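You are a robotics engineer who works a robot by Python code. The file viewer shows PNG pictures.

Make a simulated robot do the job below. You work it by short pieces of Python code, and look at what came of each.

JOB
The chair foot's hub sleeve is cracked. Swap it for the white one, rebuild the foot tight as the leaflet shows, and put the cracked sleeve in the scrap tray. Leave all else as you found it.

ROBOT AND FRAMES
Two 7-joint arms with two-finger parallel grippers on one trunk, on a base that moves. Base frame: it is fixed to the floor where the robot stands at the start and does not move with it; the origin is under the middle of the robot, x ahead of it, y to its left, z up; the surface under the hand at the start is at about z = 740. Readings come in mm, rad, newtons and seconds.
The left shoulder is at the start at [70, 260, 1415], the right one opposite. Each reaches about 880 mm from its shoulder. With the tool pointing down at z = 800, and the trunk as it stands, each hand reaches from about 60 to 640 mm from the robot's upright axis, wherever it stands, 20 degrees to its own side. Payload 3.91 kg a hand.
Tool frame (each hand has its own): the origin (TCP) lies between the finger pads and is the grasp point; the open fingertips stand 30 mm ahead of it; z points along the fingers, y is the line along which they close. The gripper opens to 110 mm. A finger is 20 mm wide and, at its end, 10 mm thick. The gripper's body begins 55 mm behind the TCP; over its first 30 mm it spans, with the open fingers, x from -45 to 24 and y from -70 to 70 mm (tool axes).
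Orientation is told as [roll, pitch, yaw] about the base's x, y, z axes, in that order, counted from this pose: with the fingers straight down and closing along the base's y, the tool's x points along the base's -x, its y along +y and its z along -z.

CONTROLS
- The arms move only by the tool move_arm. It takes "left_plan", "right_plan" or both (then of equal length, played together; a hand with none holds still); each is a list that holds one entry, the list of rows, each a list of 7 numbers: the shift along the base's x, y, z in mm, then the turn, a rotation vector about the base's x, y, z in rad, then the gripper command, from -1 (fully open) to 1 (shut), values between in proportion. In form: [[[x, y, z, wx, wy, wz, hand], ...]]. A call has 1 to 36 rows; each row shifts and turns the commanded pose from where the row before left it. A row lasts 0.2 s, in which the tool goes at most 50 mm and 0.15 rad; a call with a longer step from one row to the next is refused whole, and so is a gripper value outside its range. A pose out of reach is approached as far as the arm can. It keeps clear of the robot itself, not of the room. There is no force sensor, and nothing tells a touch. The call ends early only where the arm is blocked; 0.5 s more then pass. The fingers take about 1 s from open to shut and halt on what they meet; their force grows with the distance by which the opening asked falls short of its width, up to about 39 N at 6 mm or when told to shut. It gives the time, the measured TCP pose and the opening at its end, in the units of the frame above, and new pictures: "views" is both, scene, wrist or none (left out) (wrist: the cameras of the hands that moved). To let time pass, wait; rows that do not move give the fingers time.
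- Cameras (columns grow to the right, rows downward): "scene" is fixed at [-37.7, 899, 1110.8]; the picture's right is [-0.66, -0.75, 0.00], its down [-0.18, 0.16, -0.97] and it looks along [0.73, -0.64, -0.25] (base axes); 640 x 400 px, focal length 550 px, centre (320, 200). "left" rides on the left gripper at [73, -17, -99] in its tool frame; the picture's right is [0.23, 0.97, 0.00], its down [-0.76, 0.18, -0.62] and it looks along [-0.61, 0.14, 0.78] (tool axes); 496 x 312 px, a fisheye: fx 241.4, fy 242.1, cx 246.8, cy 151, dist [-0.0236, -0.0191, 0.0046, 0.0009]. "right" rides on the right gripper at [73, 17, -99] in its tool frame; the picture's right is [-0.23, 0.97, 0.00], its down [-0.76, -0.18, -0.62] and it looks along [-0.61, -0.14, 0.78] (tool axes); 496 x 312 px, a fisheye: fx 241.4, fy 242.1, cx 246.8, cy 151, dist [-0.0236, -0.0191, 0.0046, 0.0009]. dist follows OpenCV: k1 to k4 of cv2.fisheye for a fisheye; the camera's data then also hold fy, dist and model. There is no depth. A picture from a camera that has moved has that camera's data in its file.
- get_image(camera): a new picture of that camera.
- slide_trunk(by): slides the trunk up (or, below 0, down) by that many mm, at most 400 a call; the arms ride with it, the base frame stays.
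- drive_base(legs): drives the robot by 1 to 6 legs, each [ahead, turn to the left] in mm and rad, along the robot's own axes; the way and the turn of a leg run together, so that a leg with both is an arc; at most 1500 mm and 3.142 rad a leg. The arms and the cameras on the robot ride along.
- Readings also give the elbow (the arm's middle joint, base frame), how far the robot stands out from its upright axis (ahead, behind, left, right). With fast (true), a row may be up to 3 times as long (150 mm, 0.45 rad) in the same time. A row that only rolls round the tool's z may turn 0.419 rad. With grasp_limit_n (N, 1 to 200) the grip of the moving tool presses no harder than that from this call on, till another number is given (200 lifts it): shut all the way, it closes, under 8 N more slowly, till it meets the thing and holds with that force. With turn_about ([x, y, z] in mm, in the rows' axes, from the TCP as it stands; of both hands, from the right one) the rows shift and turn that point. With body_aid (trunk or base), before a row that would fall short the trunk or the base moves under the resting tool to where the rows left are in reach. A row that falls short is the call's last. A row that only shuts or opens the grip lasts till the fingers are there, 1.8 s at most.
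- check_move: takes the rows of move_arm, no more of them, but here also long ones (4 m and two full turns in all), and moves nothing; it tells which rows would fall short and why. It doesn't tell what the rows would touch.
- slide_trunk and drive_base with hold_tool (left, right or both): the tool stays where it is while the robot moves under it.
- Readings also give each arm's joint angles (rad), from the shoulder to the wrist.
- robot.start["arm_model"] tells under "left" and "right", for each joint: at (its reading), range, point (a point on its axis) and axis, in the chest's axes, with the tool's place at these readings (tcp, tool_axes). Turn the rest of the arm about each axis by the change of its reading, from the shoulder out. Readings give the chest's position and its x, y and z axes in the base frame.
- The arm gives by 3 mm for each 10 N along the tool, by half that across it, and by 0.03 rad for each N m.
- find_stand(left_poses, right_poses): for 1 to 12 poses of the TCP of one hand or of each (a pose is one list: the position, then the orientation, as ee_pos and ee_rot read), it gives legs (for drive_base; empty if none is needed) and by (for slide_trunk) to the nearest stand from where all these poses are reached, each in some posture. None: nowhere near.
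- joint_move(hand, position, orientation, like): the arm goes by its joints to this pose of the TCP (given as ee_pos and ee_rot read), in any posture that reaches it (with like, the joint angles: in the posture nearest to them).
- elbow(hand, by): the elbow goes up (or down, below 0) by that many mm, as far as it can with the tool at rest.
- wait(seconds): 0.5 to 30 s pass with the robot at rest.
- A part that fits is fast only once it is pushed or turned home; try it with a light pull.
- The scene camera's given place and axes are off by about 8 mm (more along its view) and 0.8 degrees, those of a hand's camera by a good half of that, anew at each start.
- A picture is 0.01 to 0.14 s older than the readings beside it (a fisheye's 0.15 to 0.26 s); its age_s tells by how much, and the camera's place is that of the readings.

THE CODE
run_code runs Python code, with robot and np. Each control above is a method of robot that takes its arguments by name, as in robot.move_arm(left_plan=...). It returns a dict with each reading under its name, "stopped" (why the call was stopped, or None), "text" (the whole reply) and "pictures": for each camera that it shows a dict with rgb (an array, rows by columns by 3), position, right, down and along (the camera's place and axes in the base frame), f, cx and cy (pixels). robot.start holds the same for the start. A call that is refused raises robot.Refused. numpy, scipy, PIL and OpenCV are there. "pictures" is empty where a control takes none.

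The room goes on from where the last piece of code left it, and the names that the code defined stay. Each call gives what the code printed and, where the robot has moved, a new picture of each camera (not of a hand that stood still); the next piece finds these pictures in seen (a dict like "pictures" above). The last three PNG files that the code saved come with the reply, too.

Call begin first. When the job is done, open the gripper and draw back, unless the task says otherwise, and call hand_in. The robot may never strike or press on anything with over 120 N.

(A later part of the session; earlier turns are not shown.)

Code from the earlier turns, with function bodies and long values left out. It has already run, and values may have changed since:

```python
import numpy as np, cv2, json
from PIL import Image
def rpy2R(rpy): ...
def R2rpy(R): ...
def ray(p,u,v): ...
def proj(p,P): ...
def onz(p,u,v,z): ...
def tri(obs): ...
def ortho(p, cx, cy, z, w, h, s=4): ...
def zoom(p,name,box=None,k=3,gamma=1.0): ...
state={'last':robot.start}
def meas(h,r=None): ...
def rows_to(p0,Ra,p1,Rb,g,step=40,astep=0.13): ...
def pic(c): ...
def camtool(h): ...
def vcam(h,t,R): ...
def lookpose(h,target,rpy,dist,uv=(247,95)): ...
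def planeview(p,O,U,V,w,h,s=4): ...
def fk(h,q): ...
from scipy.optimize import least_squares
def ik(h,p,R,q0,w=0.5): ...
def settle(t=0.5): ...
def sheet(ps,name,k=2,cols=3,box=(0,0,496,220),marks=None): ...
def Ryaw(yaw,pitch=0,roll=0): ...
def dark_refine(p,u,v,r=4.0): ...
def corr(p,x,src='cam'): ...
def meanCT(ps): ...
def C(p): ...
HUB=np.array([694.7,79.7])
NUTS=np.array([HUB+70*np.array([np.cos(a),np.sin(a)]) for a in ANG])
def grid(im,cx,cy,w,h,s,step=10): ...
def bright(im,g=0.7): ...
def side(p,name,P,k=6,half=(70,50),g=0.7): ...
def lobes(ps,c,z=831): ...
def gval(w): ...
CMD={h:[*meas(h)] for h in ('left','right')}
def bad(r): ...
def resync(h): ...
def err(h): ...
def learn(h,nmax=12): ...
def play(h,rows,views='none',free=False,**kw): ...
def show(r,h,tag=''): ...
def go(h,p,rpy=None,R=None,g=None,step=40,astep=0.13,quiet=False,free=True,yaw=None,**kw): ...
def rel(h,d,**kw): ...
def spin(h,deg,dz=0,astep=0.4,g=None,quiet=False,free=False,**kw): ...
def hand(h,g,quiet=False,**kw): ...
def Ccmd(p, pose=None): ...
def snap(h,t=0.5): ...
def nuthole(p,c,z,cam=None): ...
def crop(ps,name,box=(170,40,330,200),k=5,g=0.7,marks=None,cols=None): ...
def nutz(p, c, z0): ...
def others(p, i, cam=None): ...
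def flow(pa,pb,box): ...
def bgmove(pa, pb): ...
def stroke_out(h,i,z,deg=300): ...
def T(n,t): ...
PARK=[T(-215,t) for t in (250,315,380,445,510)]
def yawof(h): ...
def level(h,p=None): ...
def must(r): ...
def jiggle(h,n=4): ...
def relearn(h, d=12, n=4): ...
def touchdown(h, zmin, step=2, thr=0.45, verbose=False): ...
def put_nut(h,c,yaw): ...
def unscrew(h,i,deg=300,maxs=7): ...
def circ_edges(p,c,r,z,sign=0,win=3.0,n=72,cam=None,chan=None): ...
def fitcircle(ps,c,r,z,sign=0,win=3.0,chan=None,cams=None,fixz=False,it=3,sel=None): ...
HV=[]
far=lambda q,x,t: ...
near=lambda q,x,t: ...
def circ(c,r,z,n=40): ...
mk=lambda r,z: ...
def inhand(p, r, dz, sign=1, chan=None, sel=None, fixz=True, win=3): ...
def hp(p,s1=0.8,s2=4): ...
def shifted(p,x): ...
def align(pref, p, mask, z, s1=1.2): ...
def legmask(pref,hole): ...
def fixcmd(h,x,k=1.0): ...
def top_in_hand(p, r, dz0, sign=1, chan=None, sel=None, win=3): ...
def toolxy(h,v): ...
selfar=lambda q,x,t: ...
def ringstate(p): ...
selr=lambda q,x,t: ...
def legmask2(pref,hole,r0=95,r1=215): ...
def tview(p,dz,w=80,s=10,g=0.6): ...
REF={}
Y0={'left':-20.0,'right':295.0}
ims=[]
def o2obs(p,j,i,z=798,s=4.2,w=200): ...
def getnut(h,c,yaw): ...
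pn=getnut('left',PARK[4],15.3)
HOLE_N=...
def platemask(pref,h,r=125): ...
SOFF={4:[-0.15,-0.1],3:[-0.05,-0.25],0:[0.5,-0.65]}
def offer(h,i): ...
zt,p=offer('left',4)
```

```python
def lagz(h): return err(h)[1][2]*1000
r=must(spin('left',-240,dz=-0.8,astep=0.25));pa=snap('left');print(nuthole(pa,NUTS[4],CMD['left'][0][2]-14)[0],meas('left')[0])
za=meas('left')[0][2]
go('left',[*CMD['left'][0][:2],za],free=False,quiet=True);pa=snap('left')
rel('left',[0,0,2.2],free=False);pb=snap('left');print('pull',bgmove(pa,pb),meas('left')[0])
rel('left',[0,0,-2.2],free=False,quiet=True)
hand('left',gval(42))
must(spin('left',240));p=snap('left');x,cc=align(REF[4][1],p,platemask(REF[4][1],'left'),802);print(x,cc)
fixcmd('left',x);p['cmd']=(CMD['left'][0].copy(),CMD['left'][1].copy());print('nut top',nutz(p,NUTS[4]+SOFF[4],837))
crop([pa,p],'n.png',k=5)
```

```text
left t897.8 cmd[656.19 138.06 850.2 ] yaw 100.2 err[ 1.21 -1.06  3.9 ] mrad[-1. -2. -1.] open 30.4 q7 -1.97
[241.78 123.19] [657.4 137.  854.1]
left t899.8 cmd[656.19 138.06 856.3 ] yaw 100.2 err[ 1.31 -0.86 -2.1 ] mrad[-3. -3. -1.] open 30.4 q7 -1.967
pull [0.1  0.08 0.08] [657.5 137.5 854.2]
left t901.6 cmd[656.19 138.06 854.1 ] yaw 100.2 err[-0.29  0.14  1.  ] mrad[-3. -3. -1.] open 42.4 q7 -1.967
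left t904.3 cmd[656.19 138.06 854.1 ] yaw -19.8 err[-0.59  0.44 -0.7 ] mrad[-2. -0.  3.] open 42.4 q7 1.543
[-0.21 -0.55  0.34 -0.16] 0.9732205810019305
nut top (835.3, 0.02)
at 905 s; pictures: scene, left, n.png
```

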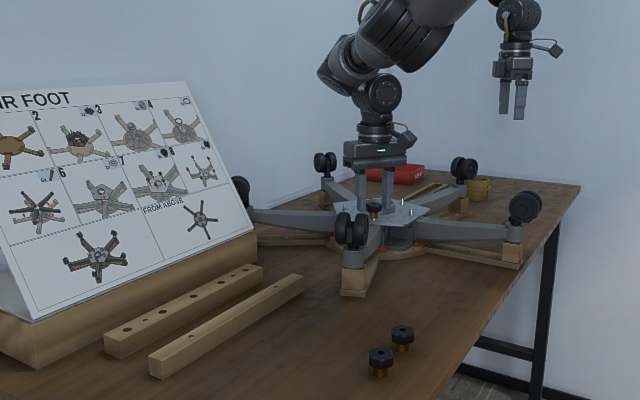

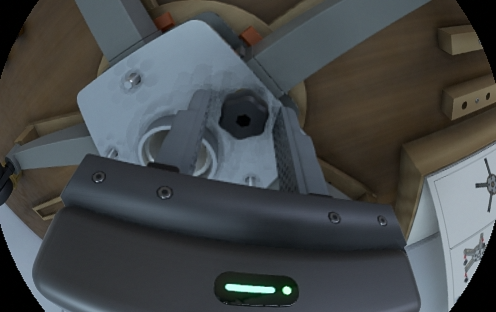

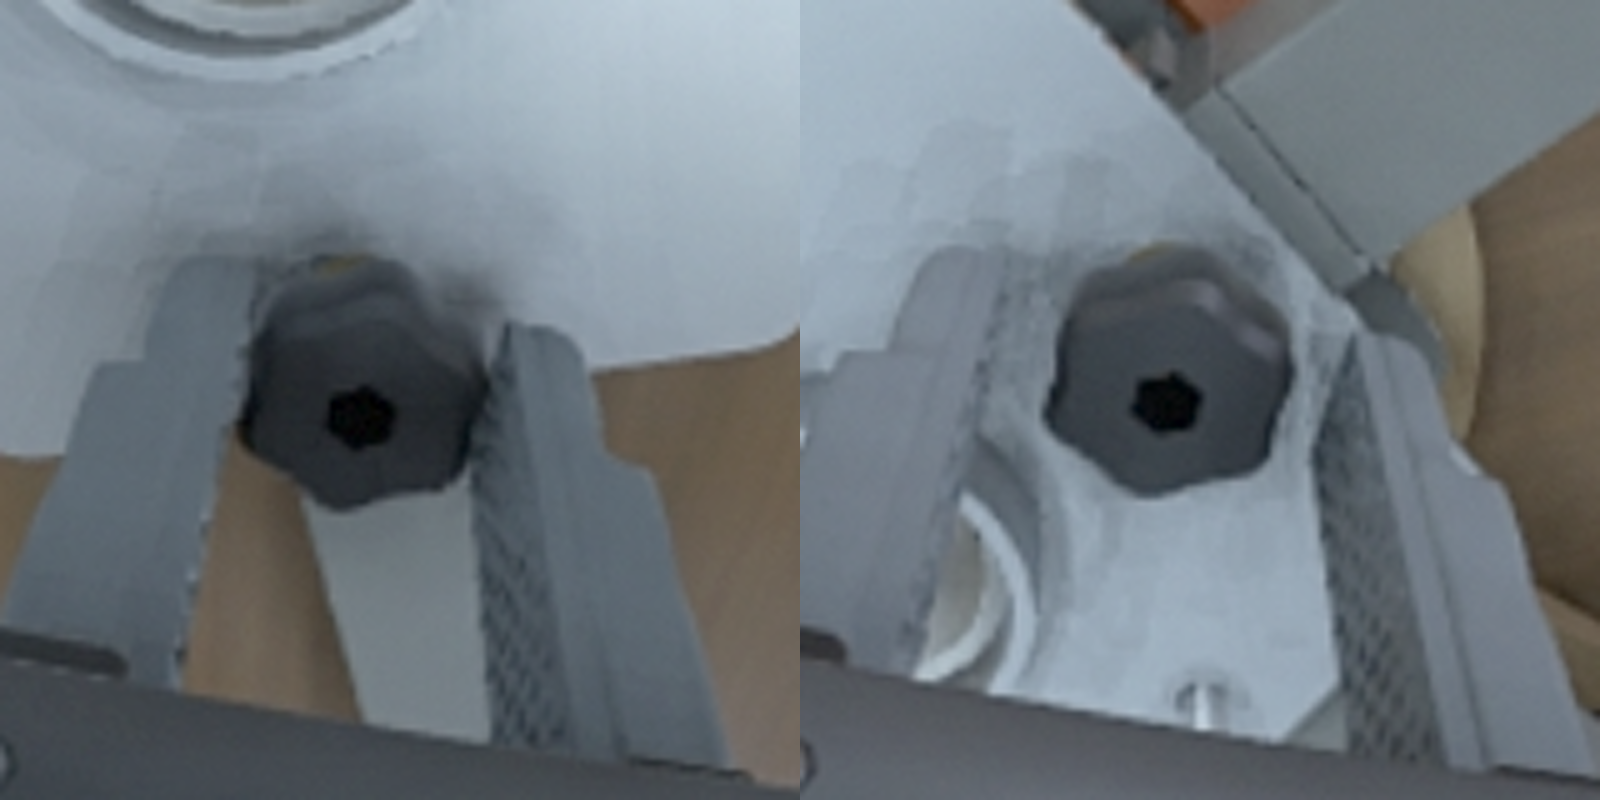

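```python
def knob_in_hand(p,dz=-15.3):
    q=Ccmd(p,(np.zeros(3),rpy2R([0,0,0])));uv,P=nuthole(p,np.zeros(2),dz,cam=q);c=P[:2]
    th=np.radians(np.arange(-45,45.1,1.5));rr=np.arange(11.5,19,0.15)
    X=np.stack([c[0]+rr[None]*np.cos(th)[:,None],c[1]+rr[None]*np.sin(th)[:,None],np.full((len(th),len(rr)),dz)],-1)
    U=proj(q,X).astype(np.float32);im=cv2.remap(p['rgb'].astype(np.float32),U[...,0],U[...,1],cv2.INTER_CUBIC)
    D=np.linalg.norm(np.gradient(cv2.GaussianBlur(im,(0,0),2,sigmaY=0.7),axis=1),axis=2);re=rr[D.argmax(1)]
    s=least_squares(lambda x:x[0]+x[1]*np.cos(6*th)+x[2]*np.sin(6*th)-re,[15,1,0],loss='cauchy',f_scale=0.3)
    return round(float(np.degrees(np.arctan2(s.x[2],s.x[1]))/6),1),round(float(np.hypot(*s.x[1:])),2),c.round(1)
print(knob_in_hand(pa),knob_in_hand(p,-18))
def stroke_in(h,i,ztop,deg=240,sub=30,laglim=18):
    c=NUTS[i]+SOFF[i]
    go(h,[*c,ztop+15.0],free=False,quiet=True,step=5);hand(h,1.0,quiet=True);o=state['last'][h+'_opening']
    if not 27<o<33.5: raise RuntimeError('grip %s'%o)
    p=snap(h);k0=knob_in_hand(p)[0];l0=lagz(h);done=0;log=[]
    while done<deg:
        must(spin(h,-sub,dz=-1.5*sub/360,astep=0.2,quiet=True));done+=sub;p=snap(h);k=knob_in_hand(p)[0];l=lagz(h)
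        log.append((done,round(l),round(k-k0,1),p['open']))
        if l>laglim or abs(k-k0)>5: print(log);return True,done,p
    print(log);return False,done,p
def back(h,i,deg,ztop):
    hand(h,gval(42),quiet=True);must(spin(h,deg,quiet=True));level(h)
    p=snap(h);ref=REF[i][1];x,cc=align(ref,p,platemask(ref,h),802)
    if cc>0.85: fixcmd(h,x)
    p['cmd']=(CMD[h][0].copy(),CMD[h][1].copy());z=nutz(p,NUTS[i]+SOFF[i],ztop);print('   align',x,round(cc,2),'nut top',z);return z[0]
ztop=836.5;total=240
for s in range(3):
    t,d,p=stroke_in('left',4,ztop,sub=60);total+=d;print('total',total)
    if t: break
    ztop=0.5*(ztop-1.0)+0.5*back('left',4,d,ztop-1)
```

```text
(-1.3, 1.01, array([-0.5, -0.3])) (-0.2, 0.89, array([-0.9,  0.3]))
[(60, -1, -1.6, 30.4), (120, -6, -2.4, 30.4), (180, -4, 0.0, 30.4), (240, -4, -0.4, 30.4)]
total 480
   align [-0.66 -0.08  0.61 -0.03] 0.98 nut top (834.7, 0.24)
[(60, -2, 0.2, 30.3), (120, 0, 0.2, 30.3), (180, 0, 3.3, 30.3), (240, -4, -0.3, 30.3)]
total 720
   align [ 0.56  0.06  1.65 -0.02] 0.98 nut top (833.96, 0.07)
[(60, 1, -1.8, 30.3), (120, -1, -2.8, 30.3), (180, -3, -0.6, 30.3), (240, -4, -0.3, 30.3)]
total 960
   align [-0.66 -0.61  0.7   0.04] 0.97 nut top (833.59, 0.07)
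at 952 s; pictures: scene, left
```

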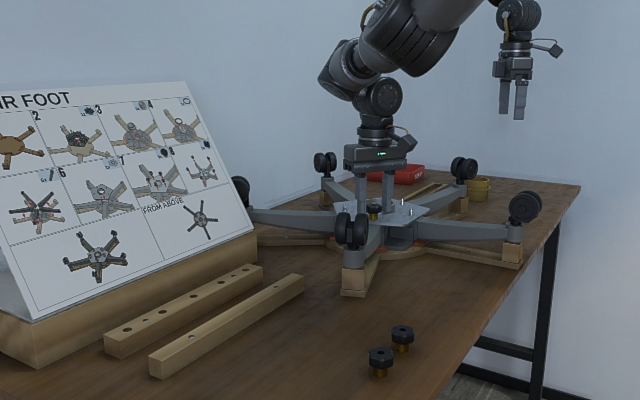

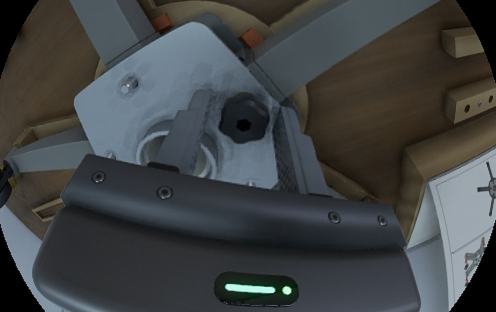

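```python
for s in range(4):
    t,d,p=stroke_in('left',4,ztop,sub=20);total+=d;print('total',total)
    if t: break
    ztop=0.5*(ztop-0.9)+0.5*back('left',4,d,ztop-1)
show(state['last'],'left');crop([p],'n.png',k=5)
```

```text
[(20, -4, 0.1, 30.4), (40, -1, 0.0, 30.4), (60, -4, 0.1, 30.4), (80, 2, -0.5, 30.4), (100, -2, -1.0, 30.4), (120, 3, -1.1, 30.4), (140, 1, 0.7, 30.4), (160, -2, 0.9, 30.4), (180, -3, 2.3, 30.4), (200, -6, 0.4, 30.4), (220, -3, 0.1, 30.4), (240, -1, 0.1, 30.4)]
total 1200
   align [ 0.22  0.41  0.62 -0.09] 0.98 nut top (832.76, 0.14)
[(20, 1, 0.2, 30.4), (40, 3, -0.3, 30.4), (60, -5, 0.1, 30.4), (80, -1, -0.6, 30.4), (100, 1, -1.3, 30.4), (120, -1, -2.0, 30.4), (140, 0, 0.9, 30.4), (160, 3, -0.4, 30.4), (180, -1, -0.1, 30.4), (200, -2, -0.1, 30.4), (220, 1, -0.3, 30.4), (240, 0, -0.6, 30.4)]
total 1440
   align [ 0.19 -0.4   1.16  0.38] 0.97 nut top (832.26, 0.04)
[(20, -1, -0.1, 30.2), (40, -2, -1.2, 30.2), (60, -1, -1.1, 30.2), (80, 1, -1.3, 30.2), (100, -1, 3.4, 30.2), (120, -16, 25.9, 27.1)]
total 1560
left t1004.9 cmd[655.91 137.97 846.47] yaw -139.7 err[1.39 0.53 0.23] mrad[ -1.   2. -16.] open 27.1 q7 -0.286
at 1005 s; pictures: scene, left, n.png
```

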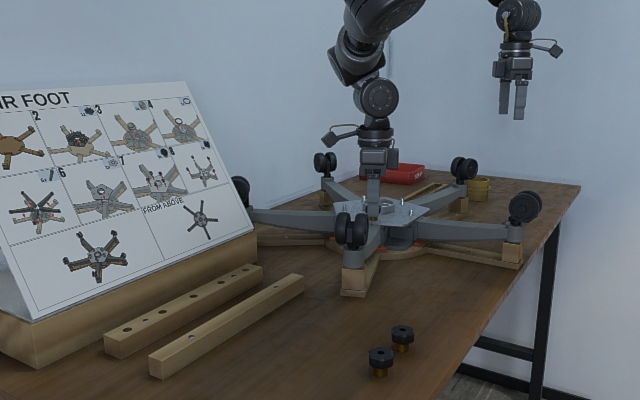

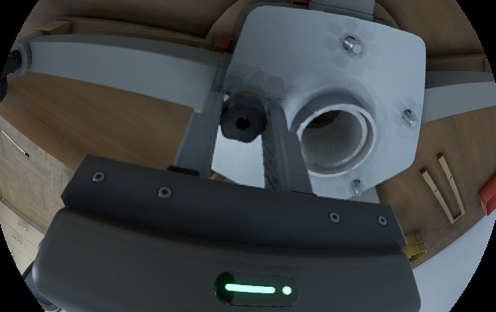

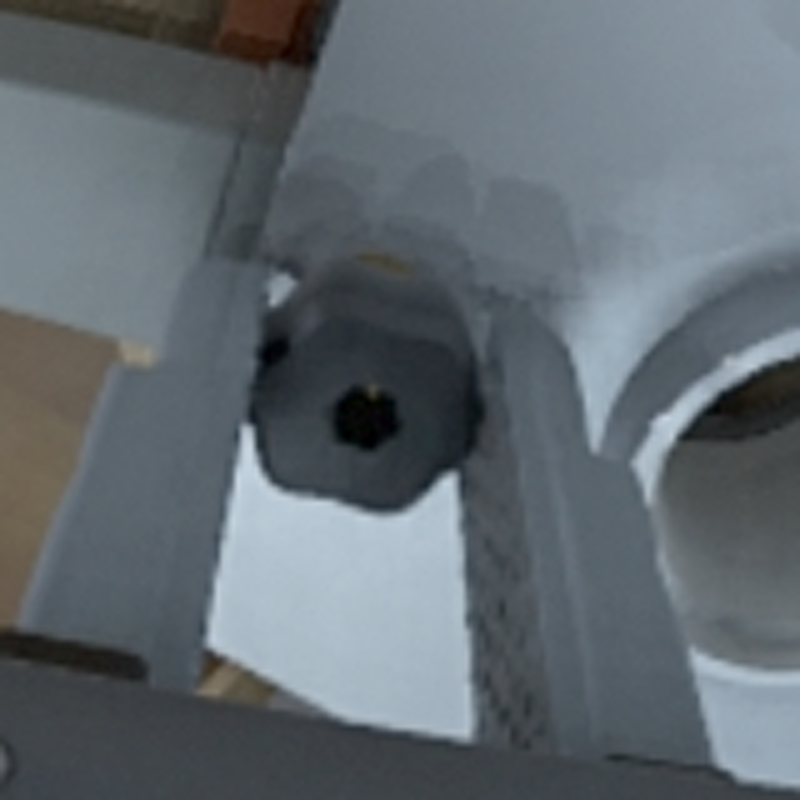

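```python
def q7(h): return state['last'][h+'_joint angles'][6]
pp=[p]
for k in range(12):
    must(spin('left',-2,astep=0.05,quiet=True));p=snap('left');pp.append(p);l=lagz('left')
    print(k,'yaw',round(yawof('left'),1),'lag',round(l),'open',p['open'],knob_in_hand(p),'bg',flow(pp[-2],p,(290,80,400,175)))
    if l>28 or p['open']>28.6: break
crop([pp[0],pp[-1]],'n.png',k=5)
```

```text
0 yaw -141.7 lag -10 open 26.8 (27.6, 0.96, array([-0.6,  0.2])) bg [ 1.19 -2.6 ]
1 yaw -143.7 lag 4 open 26.5 (28.5, 1.08, array([-0.5,  0.4])) bg [ 0.71 -1.45]
2 yaw -145.7 lag -2 open 26.3 (28.2, 1.03, array([-0.4,  0.4])) bg [ 1.3  -3.04]
3 yaw -147.7 lag 7 open 26.3 (28.3, 1.11, array([-0.5,  0.3])) bg [ 0.85 -2.2 ]
4 yaw -149.7 lag 2 open 26.3 (28.4, 1.15, array([-0.5,  0.2])) bg [ 1.13 -3.15]
5 yaw -151.7 lag 8 open 26.3 (28.2, 1.12, array([-0.6,  0.2])) bg [ 0.85 -2.42]
6 yaw -153.7 lag 4 open 26.3 (28.7, 1.12, array([-0.6,  0.1])) bg [ 0.99 -3.14]
7 yaw -155.7 lag 3 open 26.3 (28.8, 1.13, array([-0.6,  0.1])) bg [ 0.74 -2.97]
8 yaw -157.7 lag 4 open 26.3 (29.3, 1.14, array([-0.7, -0. ])) bg [ 0.67 -2.75]
9 yaw -159.7 lag 7 open 26.3 (28.8, 1.17, array([-0.5,  0. ])) bg [ 0.53 -2.55]
10 yaw -161.7 lag 4 open 26.3 (29.7, 1.12, array([-0.6, -0.1])) bg [ 0.39 -2.6 ]
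11 yaw -163.7 lag 5 open 26.3 (-29.5, 1.11, array([-0.6, -0.3])) bg [ 0.41 -2.47]
at 1017 s; pictures: scene, left, n.png
```

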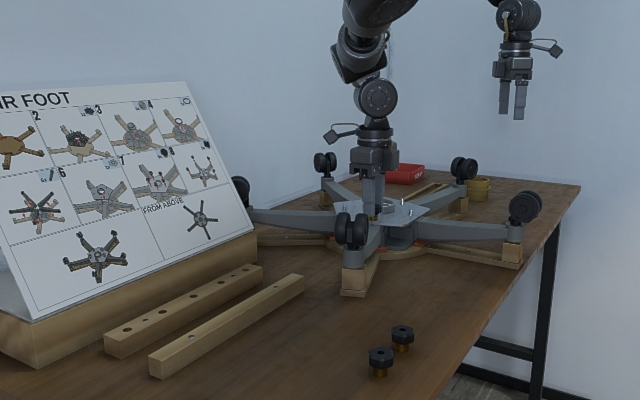

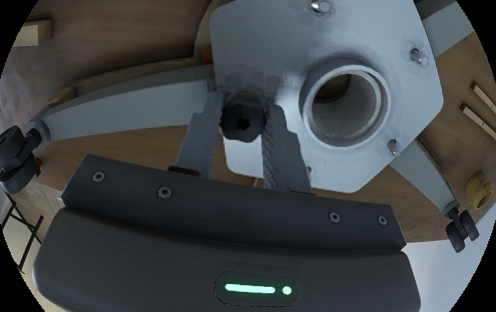

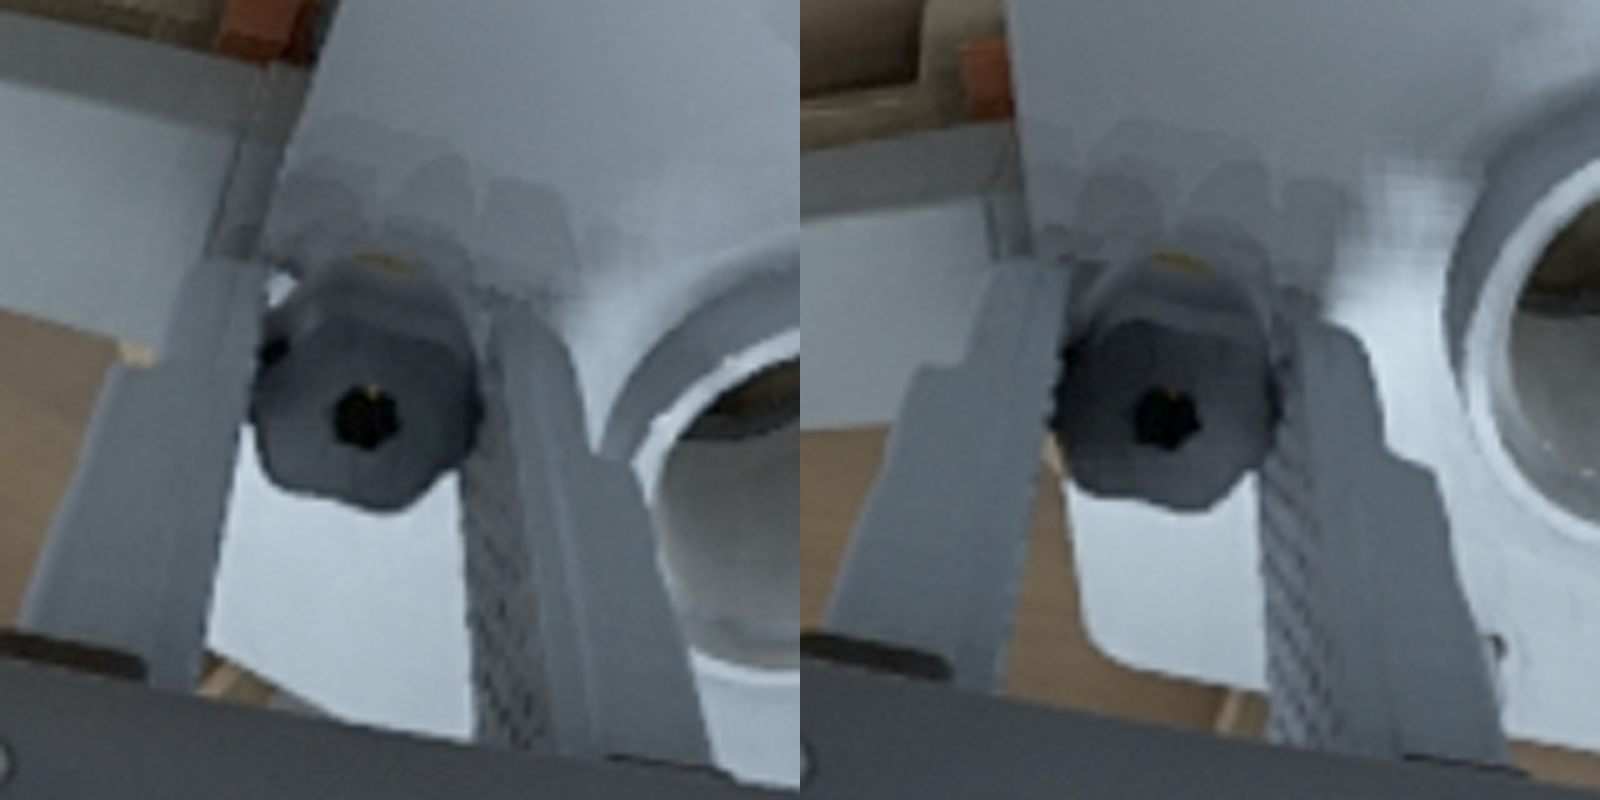

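```python
def wrap60(a): return (a+30)%60-30
kref=29.0
for k in range(30):
    if q7('left')<-2.6: print('wrist end');break
    must(spin('left',-3,dz=-0.01,astep=0.06,quiet=True));p=snap('left');pp.append(p);l=lagz('left');kk=knob_in_hand(p)
    print(k,'yaw',round(yawof('left'),1),'lag',round(l),'open',p['open'],round(wrap60(kk[0]-kref),1),'read z',meas('left')[0][2])
    if l>25 or p['open']>27.8: break
crop([pp[0],pp[-1]],'n.png',k=5)
```

```text
0 yaw -166.7 lag 1 open 26.3 1.7 read z 846.7
1 yaw -169.7 lag 9 open 26.3 1.1 read z 846.7
2 yaw -172.7 lag 3 open 26.3 0.7 read z 846.7
3 yaw -175.7 lag 8 open 26.3 1.3 read z 846.7
4 yaw -178.7 lag 7 open 26.3 0.4 read z 846.7
5 yaw 178.3 lag 4 open 26.3 -0.5 read z 846.7
6 yaw 175.3 lag 5 open 26.3 0.8 read z 846.7
7 yaw 172.3 lag 2 open 26.3 0.9 read z 846.7
8 yaw 169.3 lag 10 open 26.3 0.8 read z 846.7
9 yaw 166.3 lag 8 open 26.3 0.6 read z 846.7
10 yaw 163.3 lag 10 open 26.3 0.0 read z 846.7
11 yaw 160.3 lag 8 open 26.3 0.5 read z 846.7
12 yaw 157.3 lag 7 open 26.3 0.6 read z 846.7
13 yaw 154.3 lag 9 open 26.3 0.8 read z 846.3
14 yaw 151.3 lag 21 open 26.6 1.5 read z 846.3
15 yaw 148.3 lag 25 open 26.8 2.6 read z 846.3
at 1033 s; pictures: scene, left, n.png
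```

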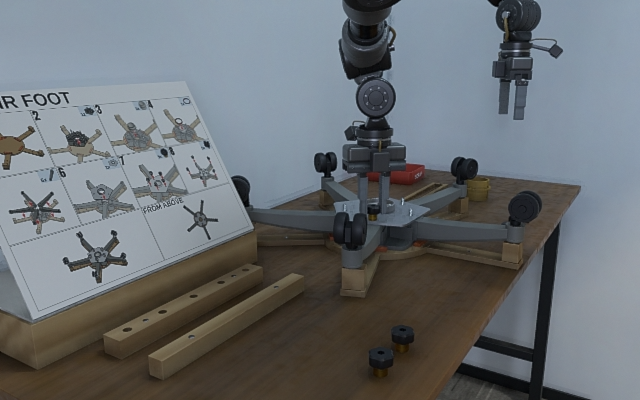

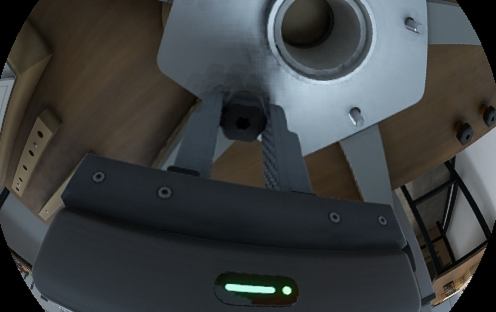

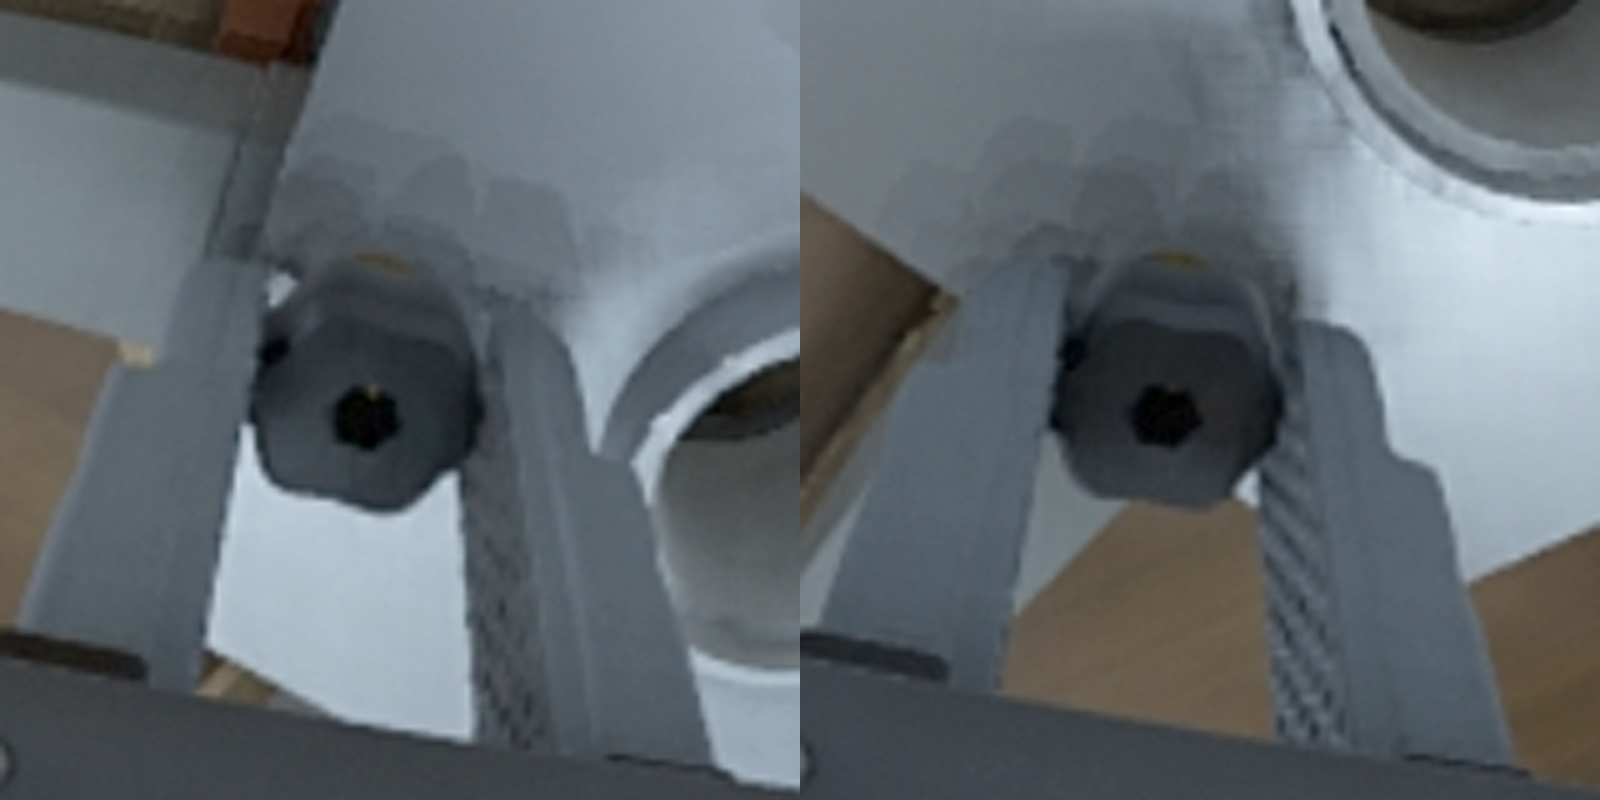

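```python
for k in range(2):
    must(spin('left',-2.5,astep=0.05,quiet=True));p=snap('left');l=lagz('left');kk=knob_in_hand(p)
    print(k,'yaw',round(yawof('left'),1),'lag',round(l),'open',p['open'],round(wrap60(kk[0]-kref),1),'knob in room',round((yawof('left')+np.degrees(l/1000)+kk[0])%60,1))
spin('left',1.5,astep=0.05,quiet=True)
hand('left',gval(42));p=snap('left');print('knob in room',(yawof('left')+knob_in_hand(p)[0])%60)
d=(-20-yawof('left'))%360;print(d)
back('left',4,d,831)
rel('left',[0,0,40],step=15,quiet=True)
s=pic('scene');zoom(s,'s1.png',(320,170,450,260),12,0.8)
```

```text
0 yaw 145.8 lag 23 open 27.7 6.4 knob in room 2.5
1 yaw 143.3 lag 25 open 28.1 9.0 knob in room 2.7
left t1036.0 cmd[655.91 137.97 846.31] yaw 144.8 err[ 1.69  1.43 -0.11] mrad[3. 1. 1.] open 42.3 q7 -1.377
knob in room 1.1115964208087945
195.1884035791912
   align [-0.33 -0.44  1.18  0.73] 0.95 nut top (832.32, 0.18)
at 1042 s; pictures: scene, left, s1.png
```

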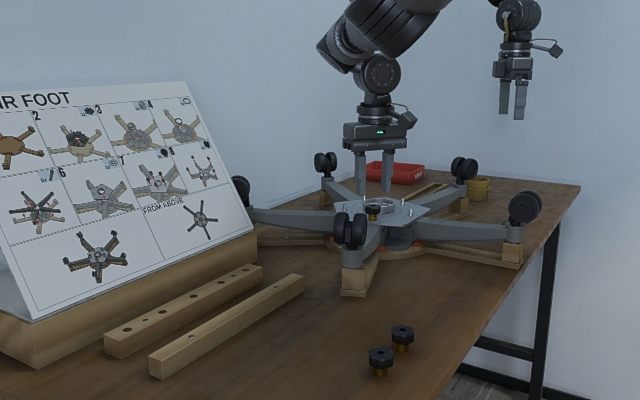

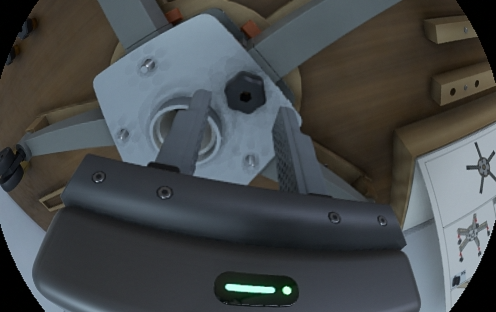

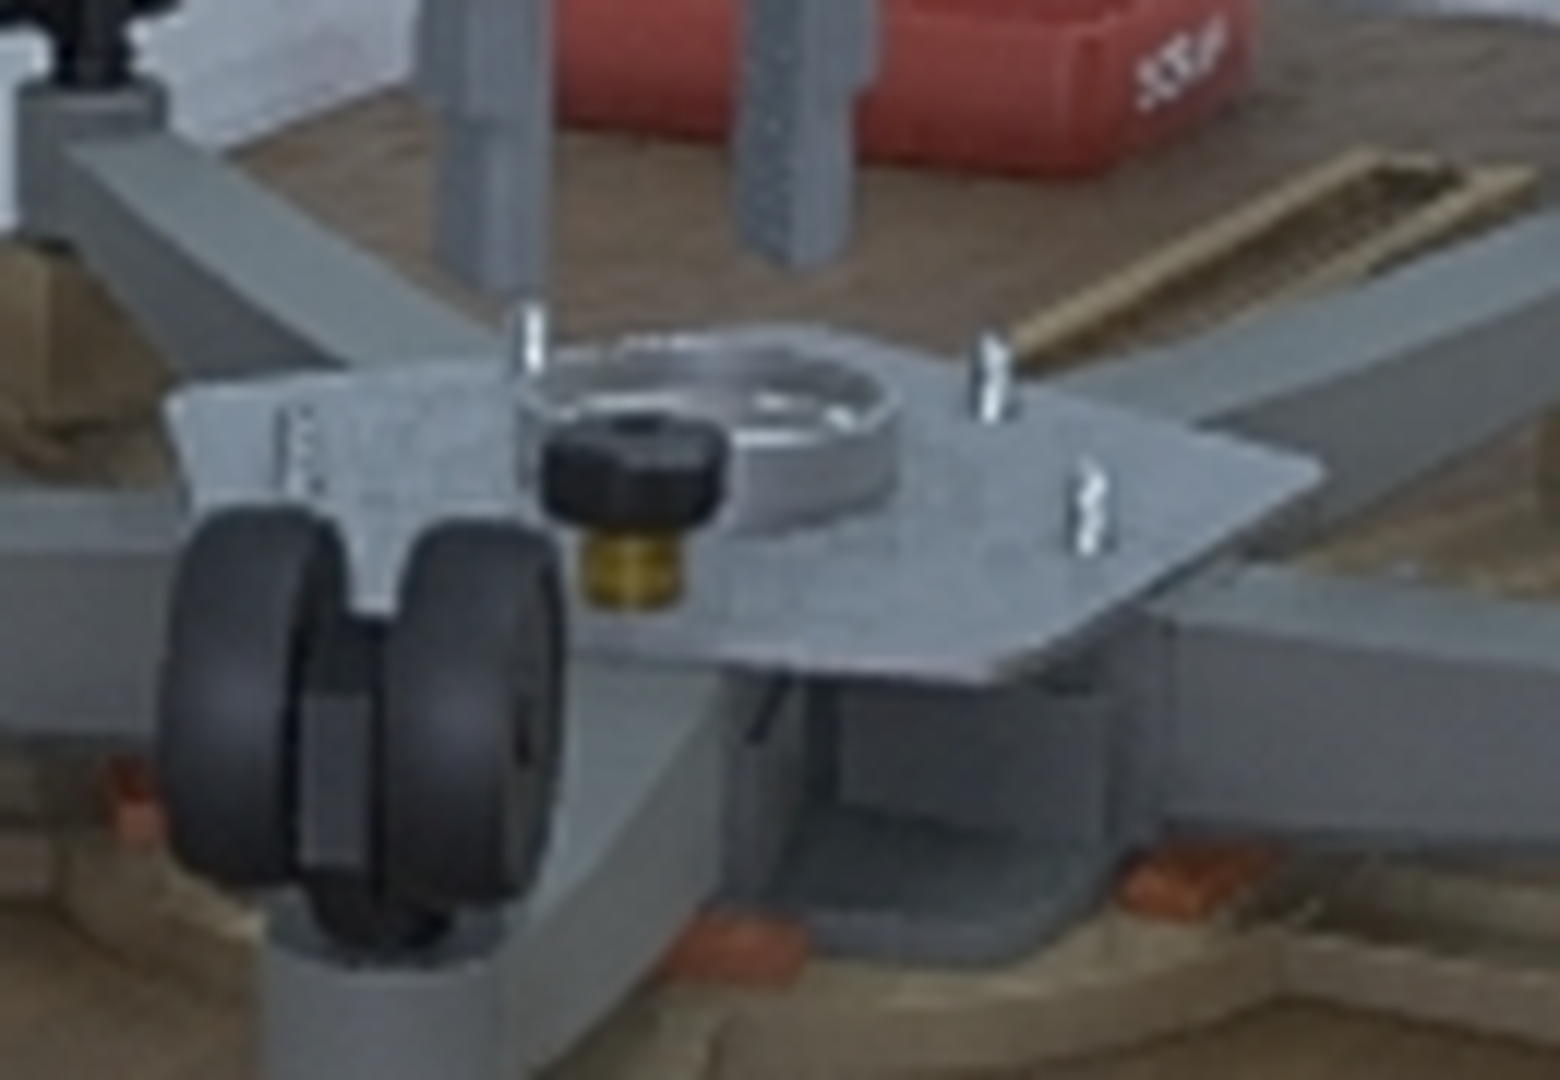

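```python
def studpatch(p,c,w=24,s=10): return ortho(Ccmd(p),*c,817,w,w,s).astype(np.float32).mean(2)
TEMPL={'left':studpatch(REF[4][0],NUTS[4]+SOFF[4],16)}
def newref(h,i,auto=True):
    yaw=Y0[h]
    must(go(h,[*NUTS[i],890],yaw=yaw,quiet=True,g=gval(44)));relearn(h);go(h,[*NUTS[i],864],step=10,quiet=True,yaw=yaw,free=False);a=snap(h)
    go(h,[*NUTS[i],850],step=10,quiet=True,free=False);b=snap(h)
    x,cc=align(a,b,platemask(a,h),802);print('b vs a',x,cc)
    REF[i]=(a,b);go(h,[*NUTS[i],890],quiet=True)
    if auto:
        m=cv2.matchTemplate(studpatch(a,NUTS[i],26),TEMPL[h],cv2.TM_CCOEFF_NORMED);I,J=np.unravel_index(m.argmax(),m.shape)
        SOFF[i]=[-(I-50)/10,-(J-50)/10];print('stud offset',SOFF[i],m.max())
    ims=[]
    for p in (a,b):
        im=ortho(Ccmd(p),*(NUTS[i]+SOFF.get(i,[0,0])),817,30,30,20).astype(float);im=np.clip((im-im.mean())*2.2+128,0,255).astype(np.uint8)
        for t in np.linspace(0,2*np.pi,24,endpoint=False): cv2.circle(im,(int(300+62*np.cos(t)),int(300+62*np.sin(t))),1,(255,0,0),-1)
        ims.append(im)
    Image.fromarray(np.hstack(ims)).save('stud.png')
newref('left',3)
pn=getnut('left',PARK[3],-14.7);print(knob_in_hand(pn))
must(go('left',[*NUTS[3],965],yaw=-20,quiet=True))
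crop([pn],'n.png',k=4)
```

```text
relearn [-0.06  0.97 -1.31] [ 0. -6. -4.]
b vs a [-0.33 -0.12  0.94 -0.17] 0.9503359390128153
stud offset [np.float64(1.4), np.float64(-0.5)] 0.9214511
relearn [ 0.94 -0.94  0.15] [-0.  2. -4.]
seen [-0.26  0.39]
low [ 0.2  -0.07]
open 26.2
hole px [241.85 123.8 ] offset [-0.05 -0.13]
(29.7, 1.09, array([-0. , -0.1]))
at 1071 s; pictures: scene, left, stud.png, n.png
```

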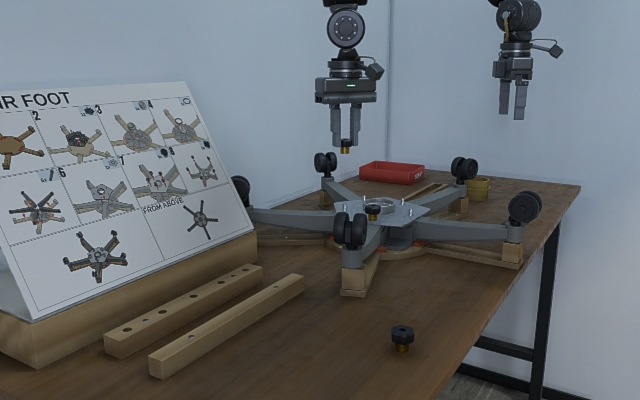

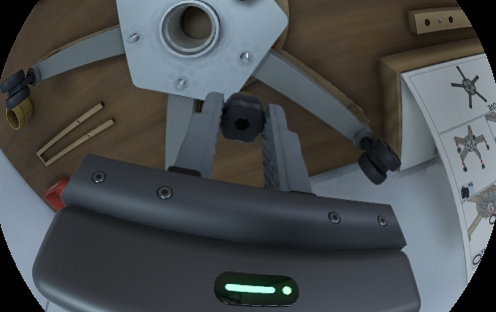

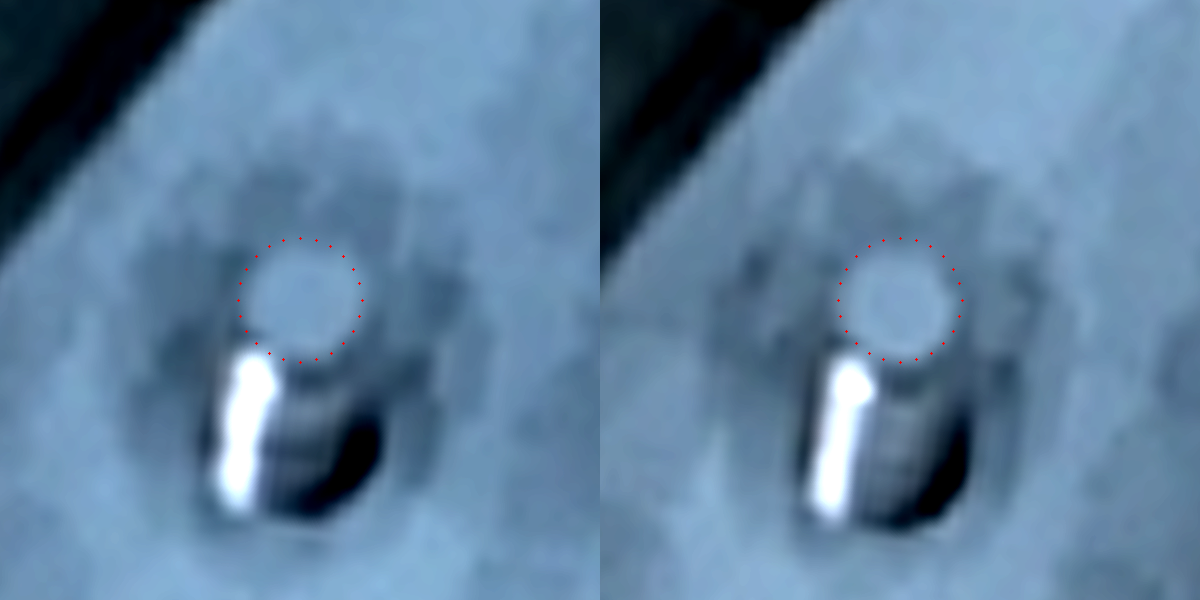

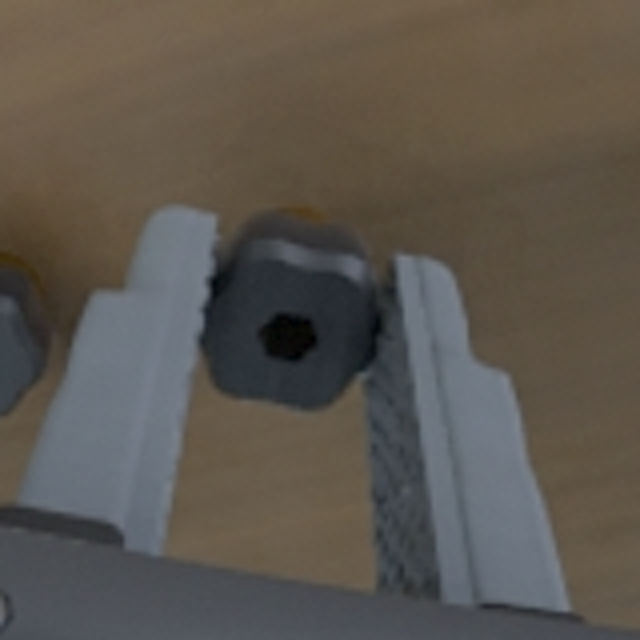

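```python
def start_thread(h,i,zt):
    go(h,[*CMD[h][0][:2],zt-2.3],free=False,quiet=True)
    r=must(spin(h,-240,dz=-0.8,astep=0.25,quiet=True));settle();za=meas(h)[0][2]
    rel(h,[0,0,2.3],free=False,quiet=True);pa=snap(h)
    rel(h,[0,0,2.5],free=False,quiet=True);pb=snap(h);m=bgmove(pa,pb);print('pull',m,'open',pb['open'],'z',za,meas(h)[0][2])
    rel(h,[0,0,-2.5],free=False,quiet=True)
    return np.median(m)<0.3
def screw(h,i,ztop,total):
    c=NUTS[i]+SOFF[i]
    for s in range(8):
        go(h,[*c,ztop+15.0],free=False,quiet=True,step=5);hand(h,1.0,quiet=True);o=state['last'][h+'_opening']
        if not 25<o<27.5: raise RuntimeError('grip %s'%o)
        done=0;log=[];o0=o;l0=lagz(h)
        while done<240:
            sub=60 if total+60<=1260 else 6 if (len(log) and log[-1][1]>4 and total>1400) else 12
            sub=min(sub,240-done)
            must(spin(h,-sub,dz=-1.1*sub/360,astep=0.25 if sub>20 else 0.1,quiet=True));done+=sub;total+=sub;settle();l=lagz(h);o=state['last'][h+'_opening'];o0=min(o0,o)
            log.append((total,round(l),o))
            if o>o0+0.6 or l>20:
                print(log);res=[]
                for k in range(3):
                    p=snap(h);l=lagz(h);kk=knob_in_hand(p)[0];res.append((round(l),p['open'],round((yawof(h)+np.degrees(l/1000)+kk)%60,1)))
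                    if p['open']>o0+1.5 and k>0: break
                    if k<2: spin(h,-2.5,astep=0.05,quiet=True);done+=2.5
                print('at stop (lag, opening, knob angle in room):',res)
                spin(h,1.5,astep=0.05,quiet=True);done-=1.5
                z=back(h,i,done,831.5);return total
        print(log)
        ztop=0.6*(ztop-0.75)+0.4*back(h,i,240,ztop-1);ztop=max(ztop,831.2)
    raise RuntimeError('no stop found')
zt,p=offer('left',3)
if 851<zt<856:
    ok=start_thread('left',3,zt);print('caught',ok)
    if ok:
        z=back('left',3,240,836.5);tot=screw('left',3,836.5,240);print('total',tot)
        rel('left',[0,0,40],step=15,quiet=True)
```

```text
align [ 0.41  1.32 -0.72  0.06] 0.98 nut off [-0.04 -0.25] d [-0.47 -1.24]
align [-0.03  0.82 -0.09  0.01] 0.99 nut off [-0.01 -0.27] d [ 0.01 -0.8 ]
align [-0.03  0.12  0.48  0.08] 0.98 nut off [-0.03 -0.26] d [ 0.04 -0.13]
861 [-0.5  -0.76  0.06 -0.1 ] 0.98 true 861.06 read 861.0 hole [241.62 123.88]
858.5 [-0.73 -0.01 -0.31 -0.13] 0.98 true 858.19 read 858.8 hole [241.65 123.85]
856 [-0.48  0.19 -1.14  0.12] 0.97 true 854.86 read 855.9 hole [241.62 123.9 ]
853.5 [-1.07  0.31 -1.48 -0.02] 0.98 true 852.02 read 854.4 hole [241.61 123.82]
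851 [-1.06  0.31  1.01  0.01] 0.98 true 852.01 read 854.4 hole [241.6  123.83]
849 [-1.06  0.31  3.01  0.01] 0.98 true 852.01 read 854.4 hole [241.62 123.83]
pull [0.02 0.04 0.03] open 26.2 z 852.4 852.4
caught True
   align [-0.05 -0.34 -0.89  0.01] 0.98 nut top (834.01, 0.27)
[(300, 1, 26.5), (360, -7, 26.5), (420, -5, 26.5), (480, -5, 26.5)]
   align [-0.04  0.07  0.8   0.32] 0.98 nut top (833.18, 0.27)
[(540, -5, 26.6), (600, -9, 26.6), (660, -6, 26.6), (720, -5, 26.6)]
   align [ 0.33  0.11  0.7  -0.27] 0.97 nut top (832.15, 0.34)
[(780, -2, 26.3), (840, -2, 26.3), (900, -5, 26.3), (960, -1, 26.3)]
   align [-0.46 -0.25  0.08  0.02] 0.98 nut top (831.28, 0.22)
[(1020, -4, 26.3), (1080, -1, 26.3), (1140, 1, 26.3), (1200, -2, 26.3)]
   align [ 0.52 -0.15  0.19 -0.06] 0.97 nut top (830.45, 0.29)
[(1260, -1, 26.2), (1272, 5, 26.2), (1284, 0, 26.2), (1296, 2, 26.2), (1308, 1, 26.2), (1320, -1, 26.2), (1332, 1, 26.2), (1344, 4, 26.2), (1356, -2, 26.2), (1368, 3, 26.2), (1380, 0, 26.2), (1392, 0, 26.2), (1404, 4, 26.2), (1416, 0, 26.2), (1428, 4, 26.2), (1440, 2, 26.2)]
   align [-0.68 -0.14  1.17  0.32] 0.98 nut top (829.75, 0.25)
[(1452, 0, 26.2), (1464, 1, 26.2), (1476, -1, 26.2), (1488, -3, 26.2), (1500, 0, 26.2), (1512, -3, 26.2), (1524, 0, 26.2), (1536, 2, 26.2), (1548, 2, 26.2), (1560, 3, 26.2), (1572, 7, 26.2), (1578, 4, 26.2), (1590, 7, 26.2), (1596, 13, 26.2), (1602, 10, 26.2), (1608, 24, 27.5)]
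at stop (lag, opening, knob angle in room): [(23, 27.5, np.float64(27.8)), (24, 27.9, np.float64(24.1))]
   align [0.08 0.52 0.42 0.25] 0.98 nut top (829.72, 0.26)
total 1608
at 1210 s; pictures: scene, left
```

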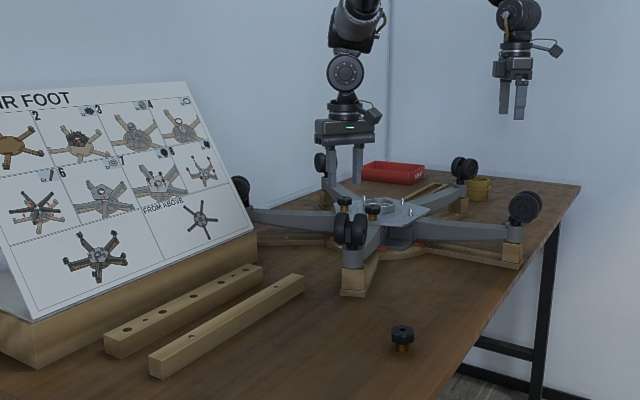

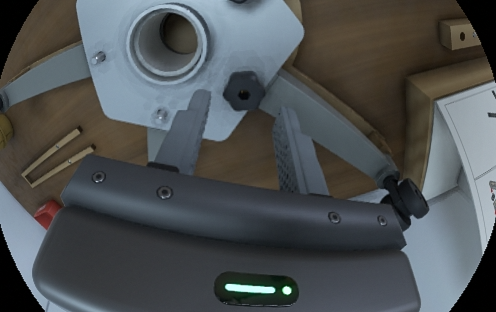

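```python
newref('left',0)
pn=getnut('left',PARK[2],-14.7);print(knob_in_hand(pn))
must(go('left',[*NUTS[0],965],yaw=-20,quiet=True))
zt,p=offer('left',0);crop([p],'n.png',k=4)
```

```text
relearn [ 0.35 -0.68  1.23] [-2.  1. -7.]
b vs a [ 0.19  0.22 -0.21  0.02] 0.8782153970029147
stud offset [np.float64(0.3), np.float64(1.2)] 0.91225743
relearn [0.05 0.44 0.08] [-1. -3.  4.]
seen [-0.22  0.26]
low [-0.74  0.18]
open 26.0
hole px [241.76 124.41] offset [ 0.38 -0.2 ]
(28.4, 1.13, array([ 0.4, -0.1]))
align [ 0.24 -0.6  -0.02 -0.4 ] 0.99 nut off [ 0.32 -0.2 ] d [-0.49  0.7 ]
align [ 0.   -0.11  0.62  0.12] 0.99 nut off [ 0.31 -0.24] d [0.01 0.13]
861 [-0.29  0.29 -0.05  0.04] 0.98 true 860.95 read 861.6 hole [241.75 124.34]
858.5 [-0.68  0.44 -0.55  0.1 ] 0.96 true 857.95 read 859.3 hole [241.78 124.32]
856 [-0.93  0.12  0.42  0.06] 0.95 true 856.42 read 856.5 hole [241.74 124.33]
853.5 [-1.39  0.24 -0.33 -0.01] 0.97 true 853.17 read 853.5 hole [241.64 124.29]
851 [-1.37  0.23  2.16  0.  ] 0.97 true 853.16 read 853.4 hole [241.68 124.32]
at 1250 s; pictures: scene, left, stud.png, n.png
```

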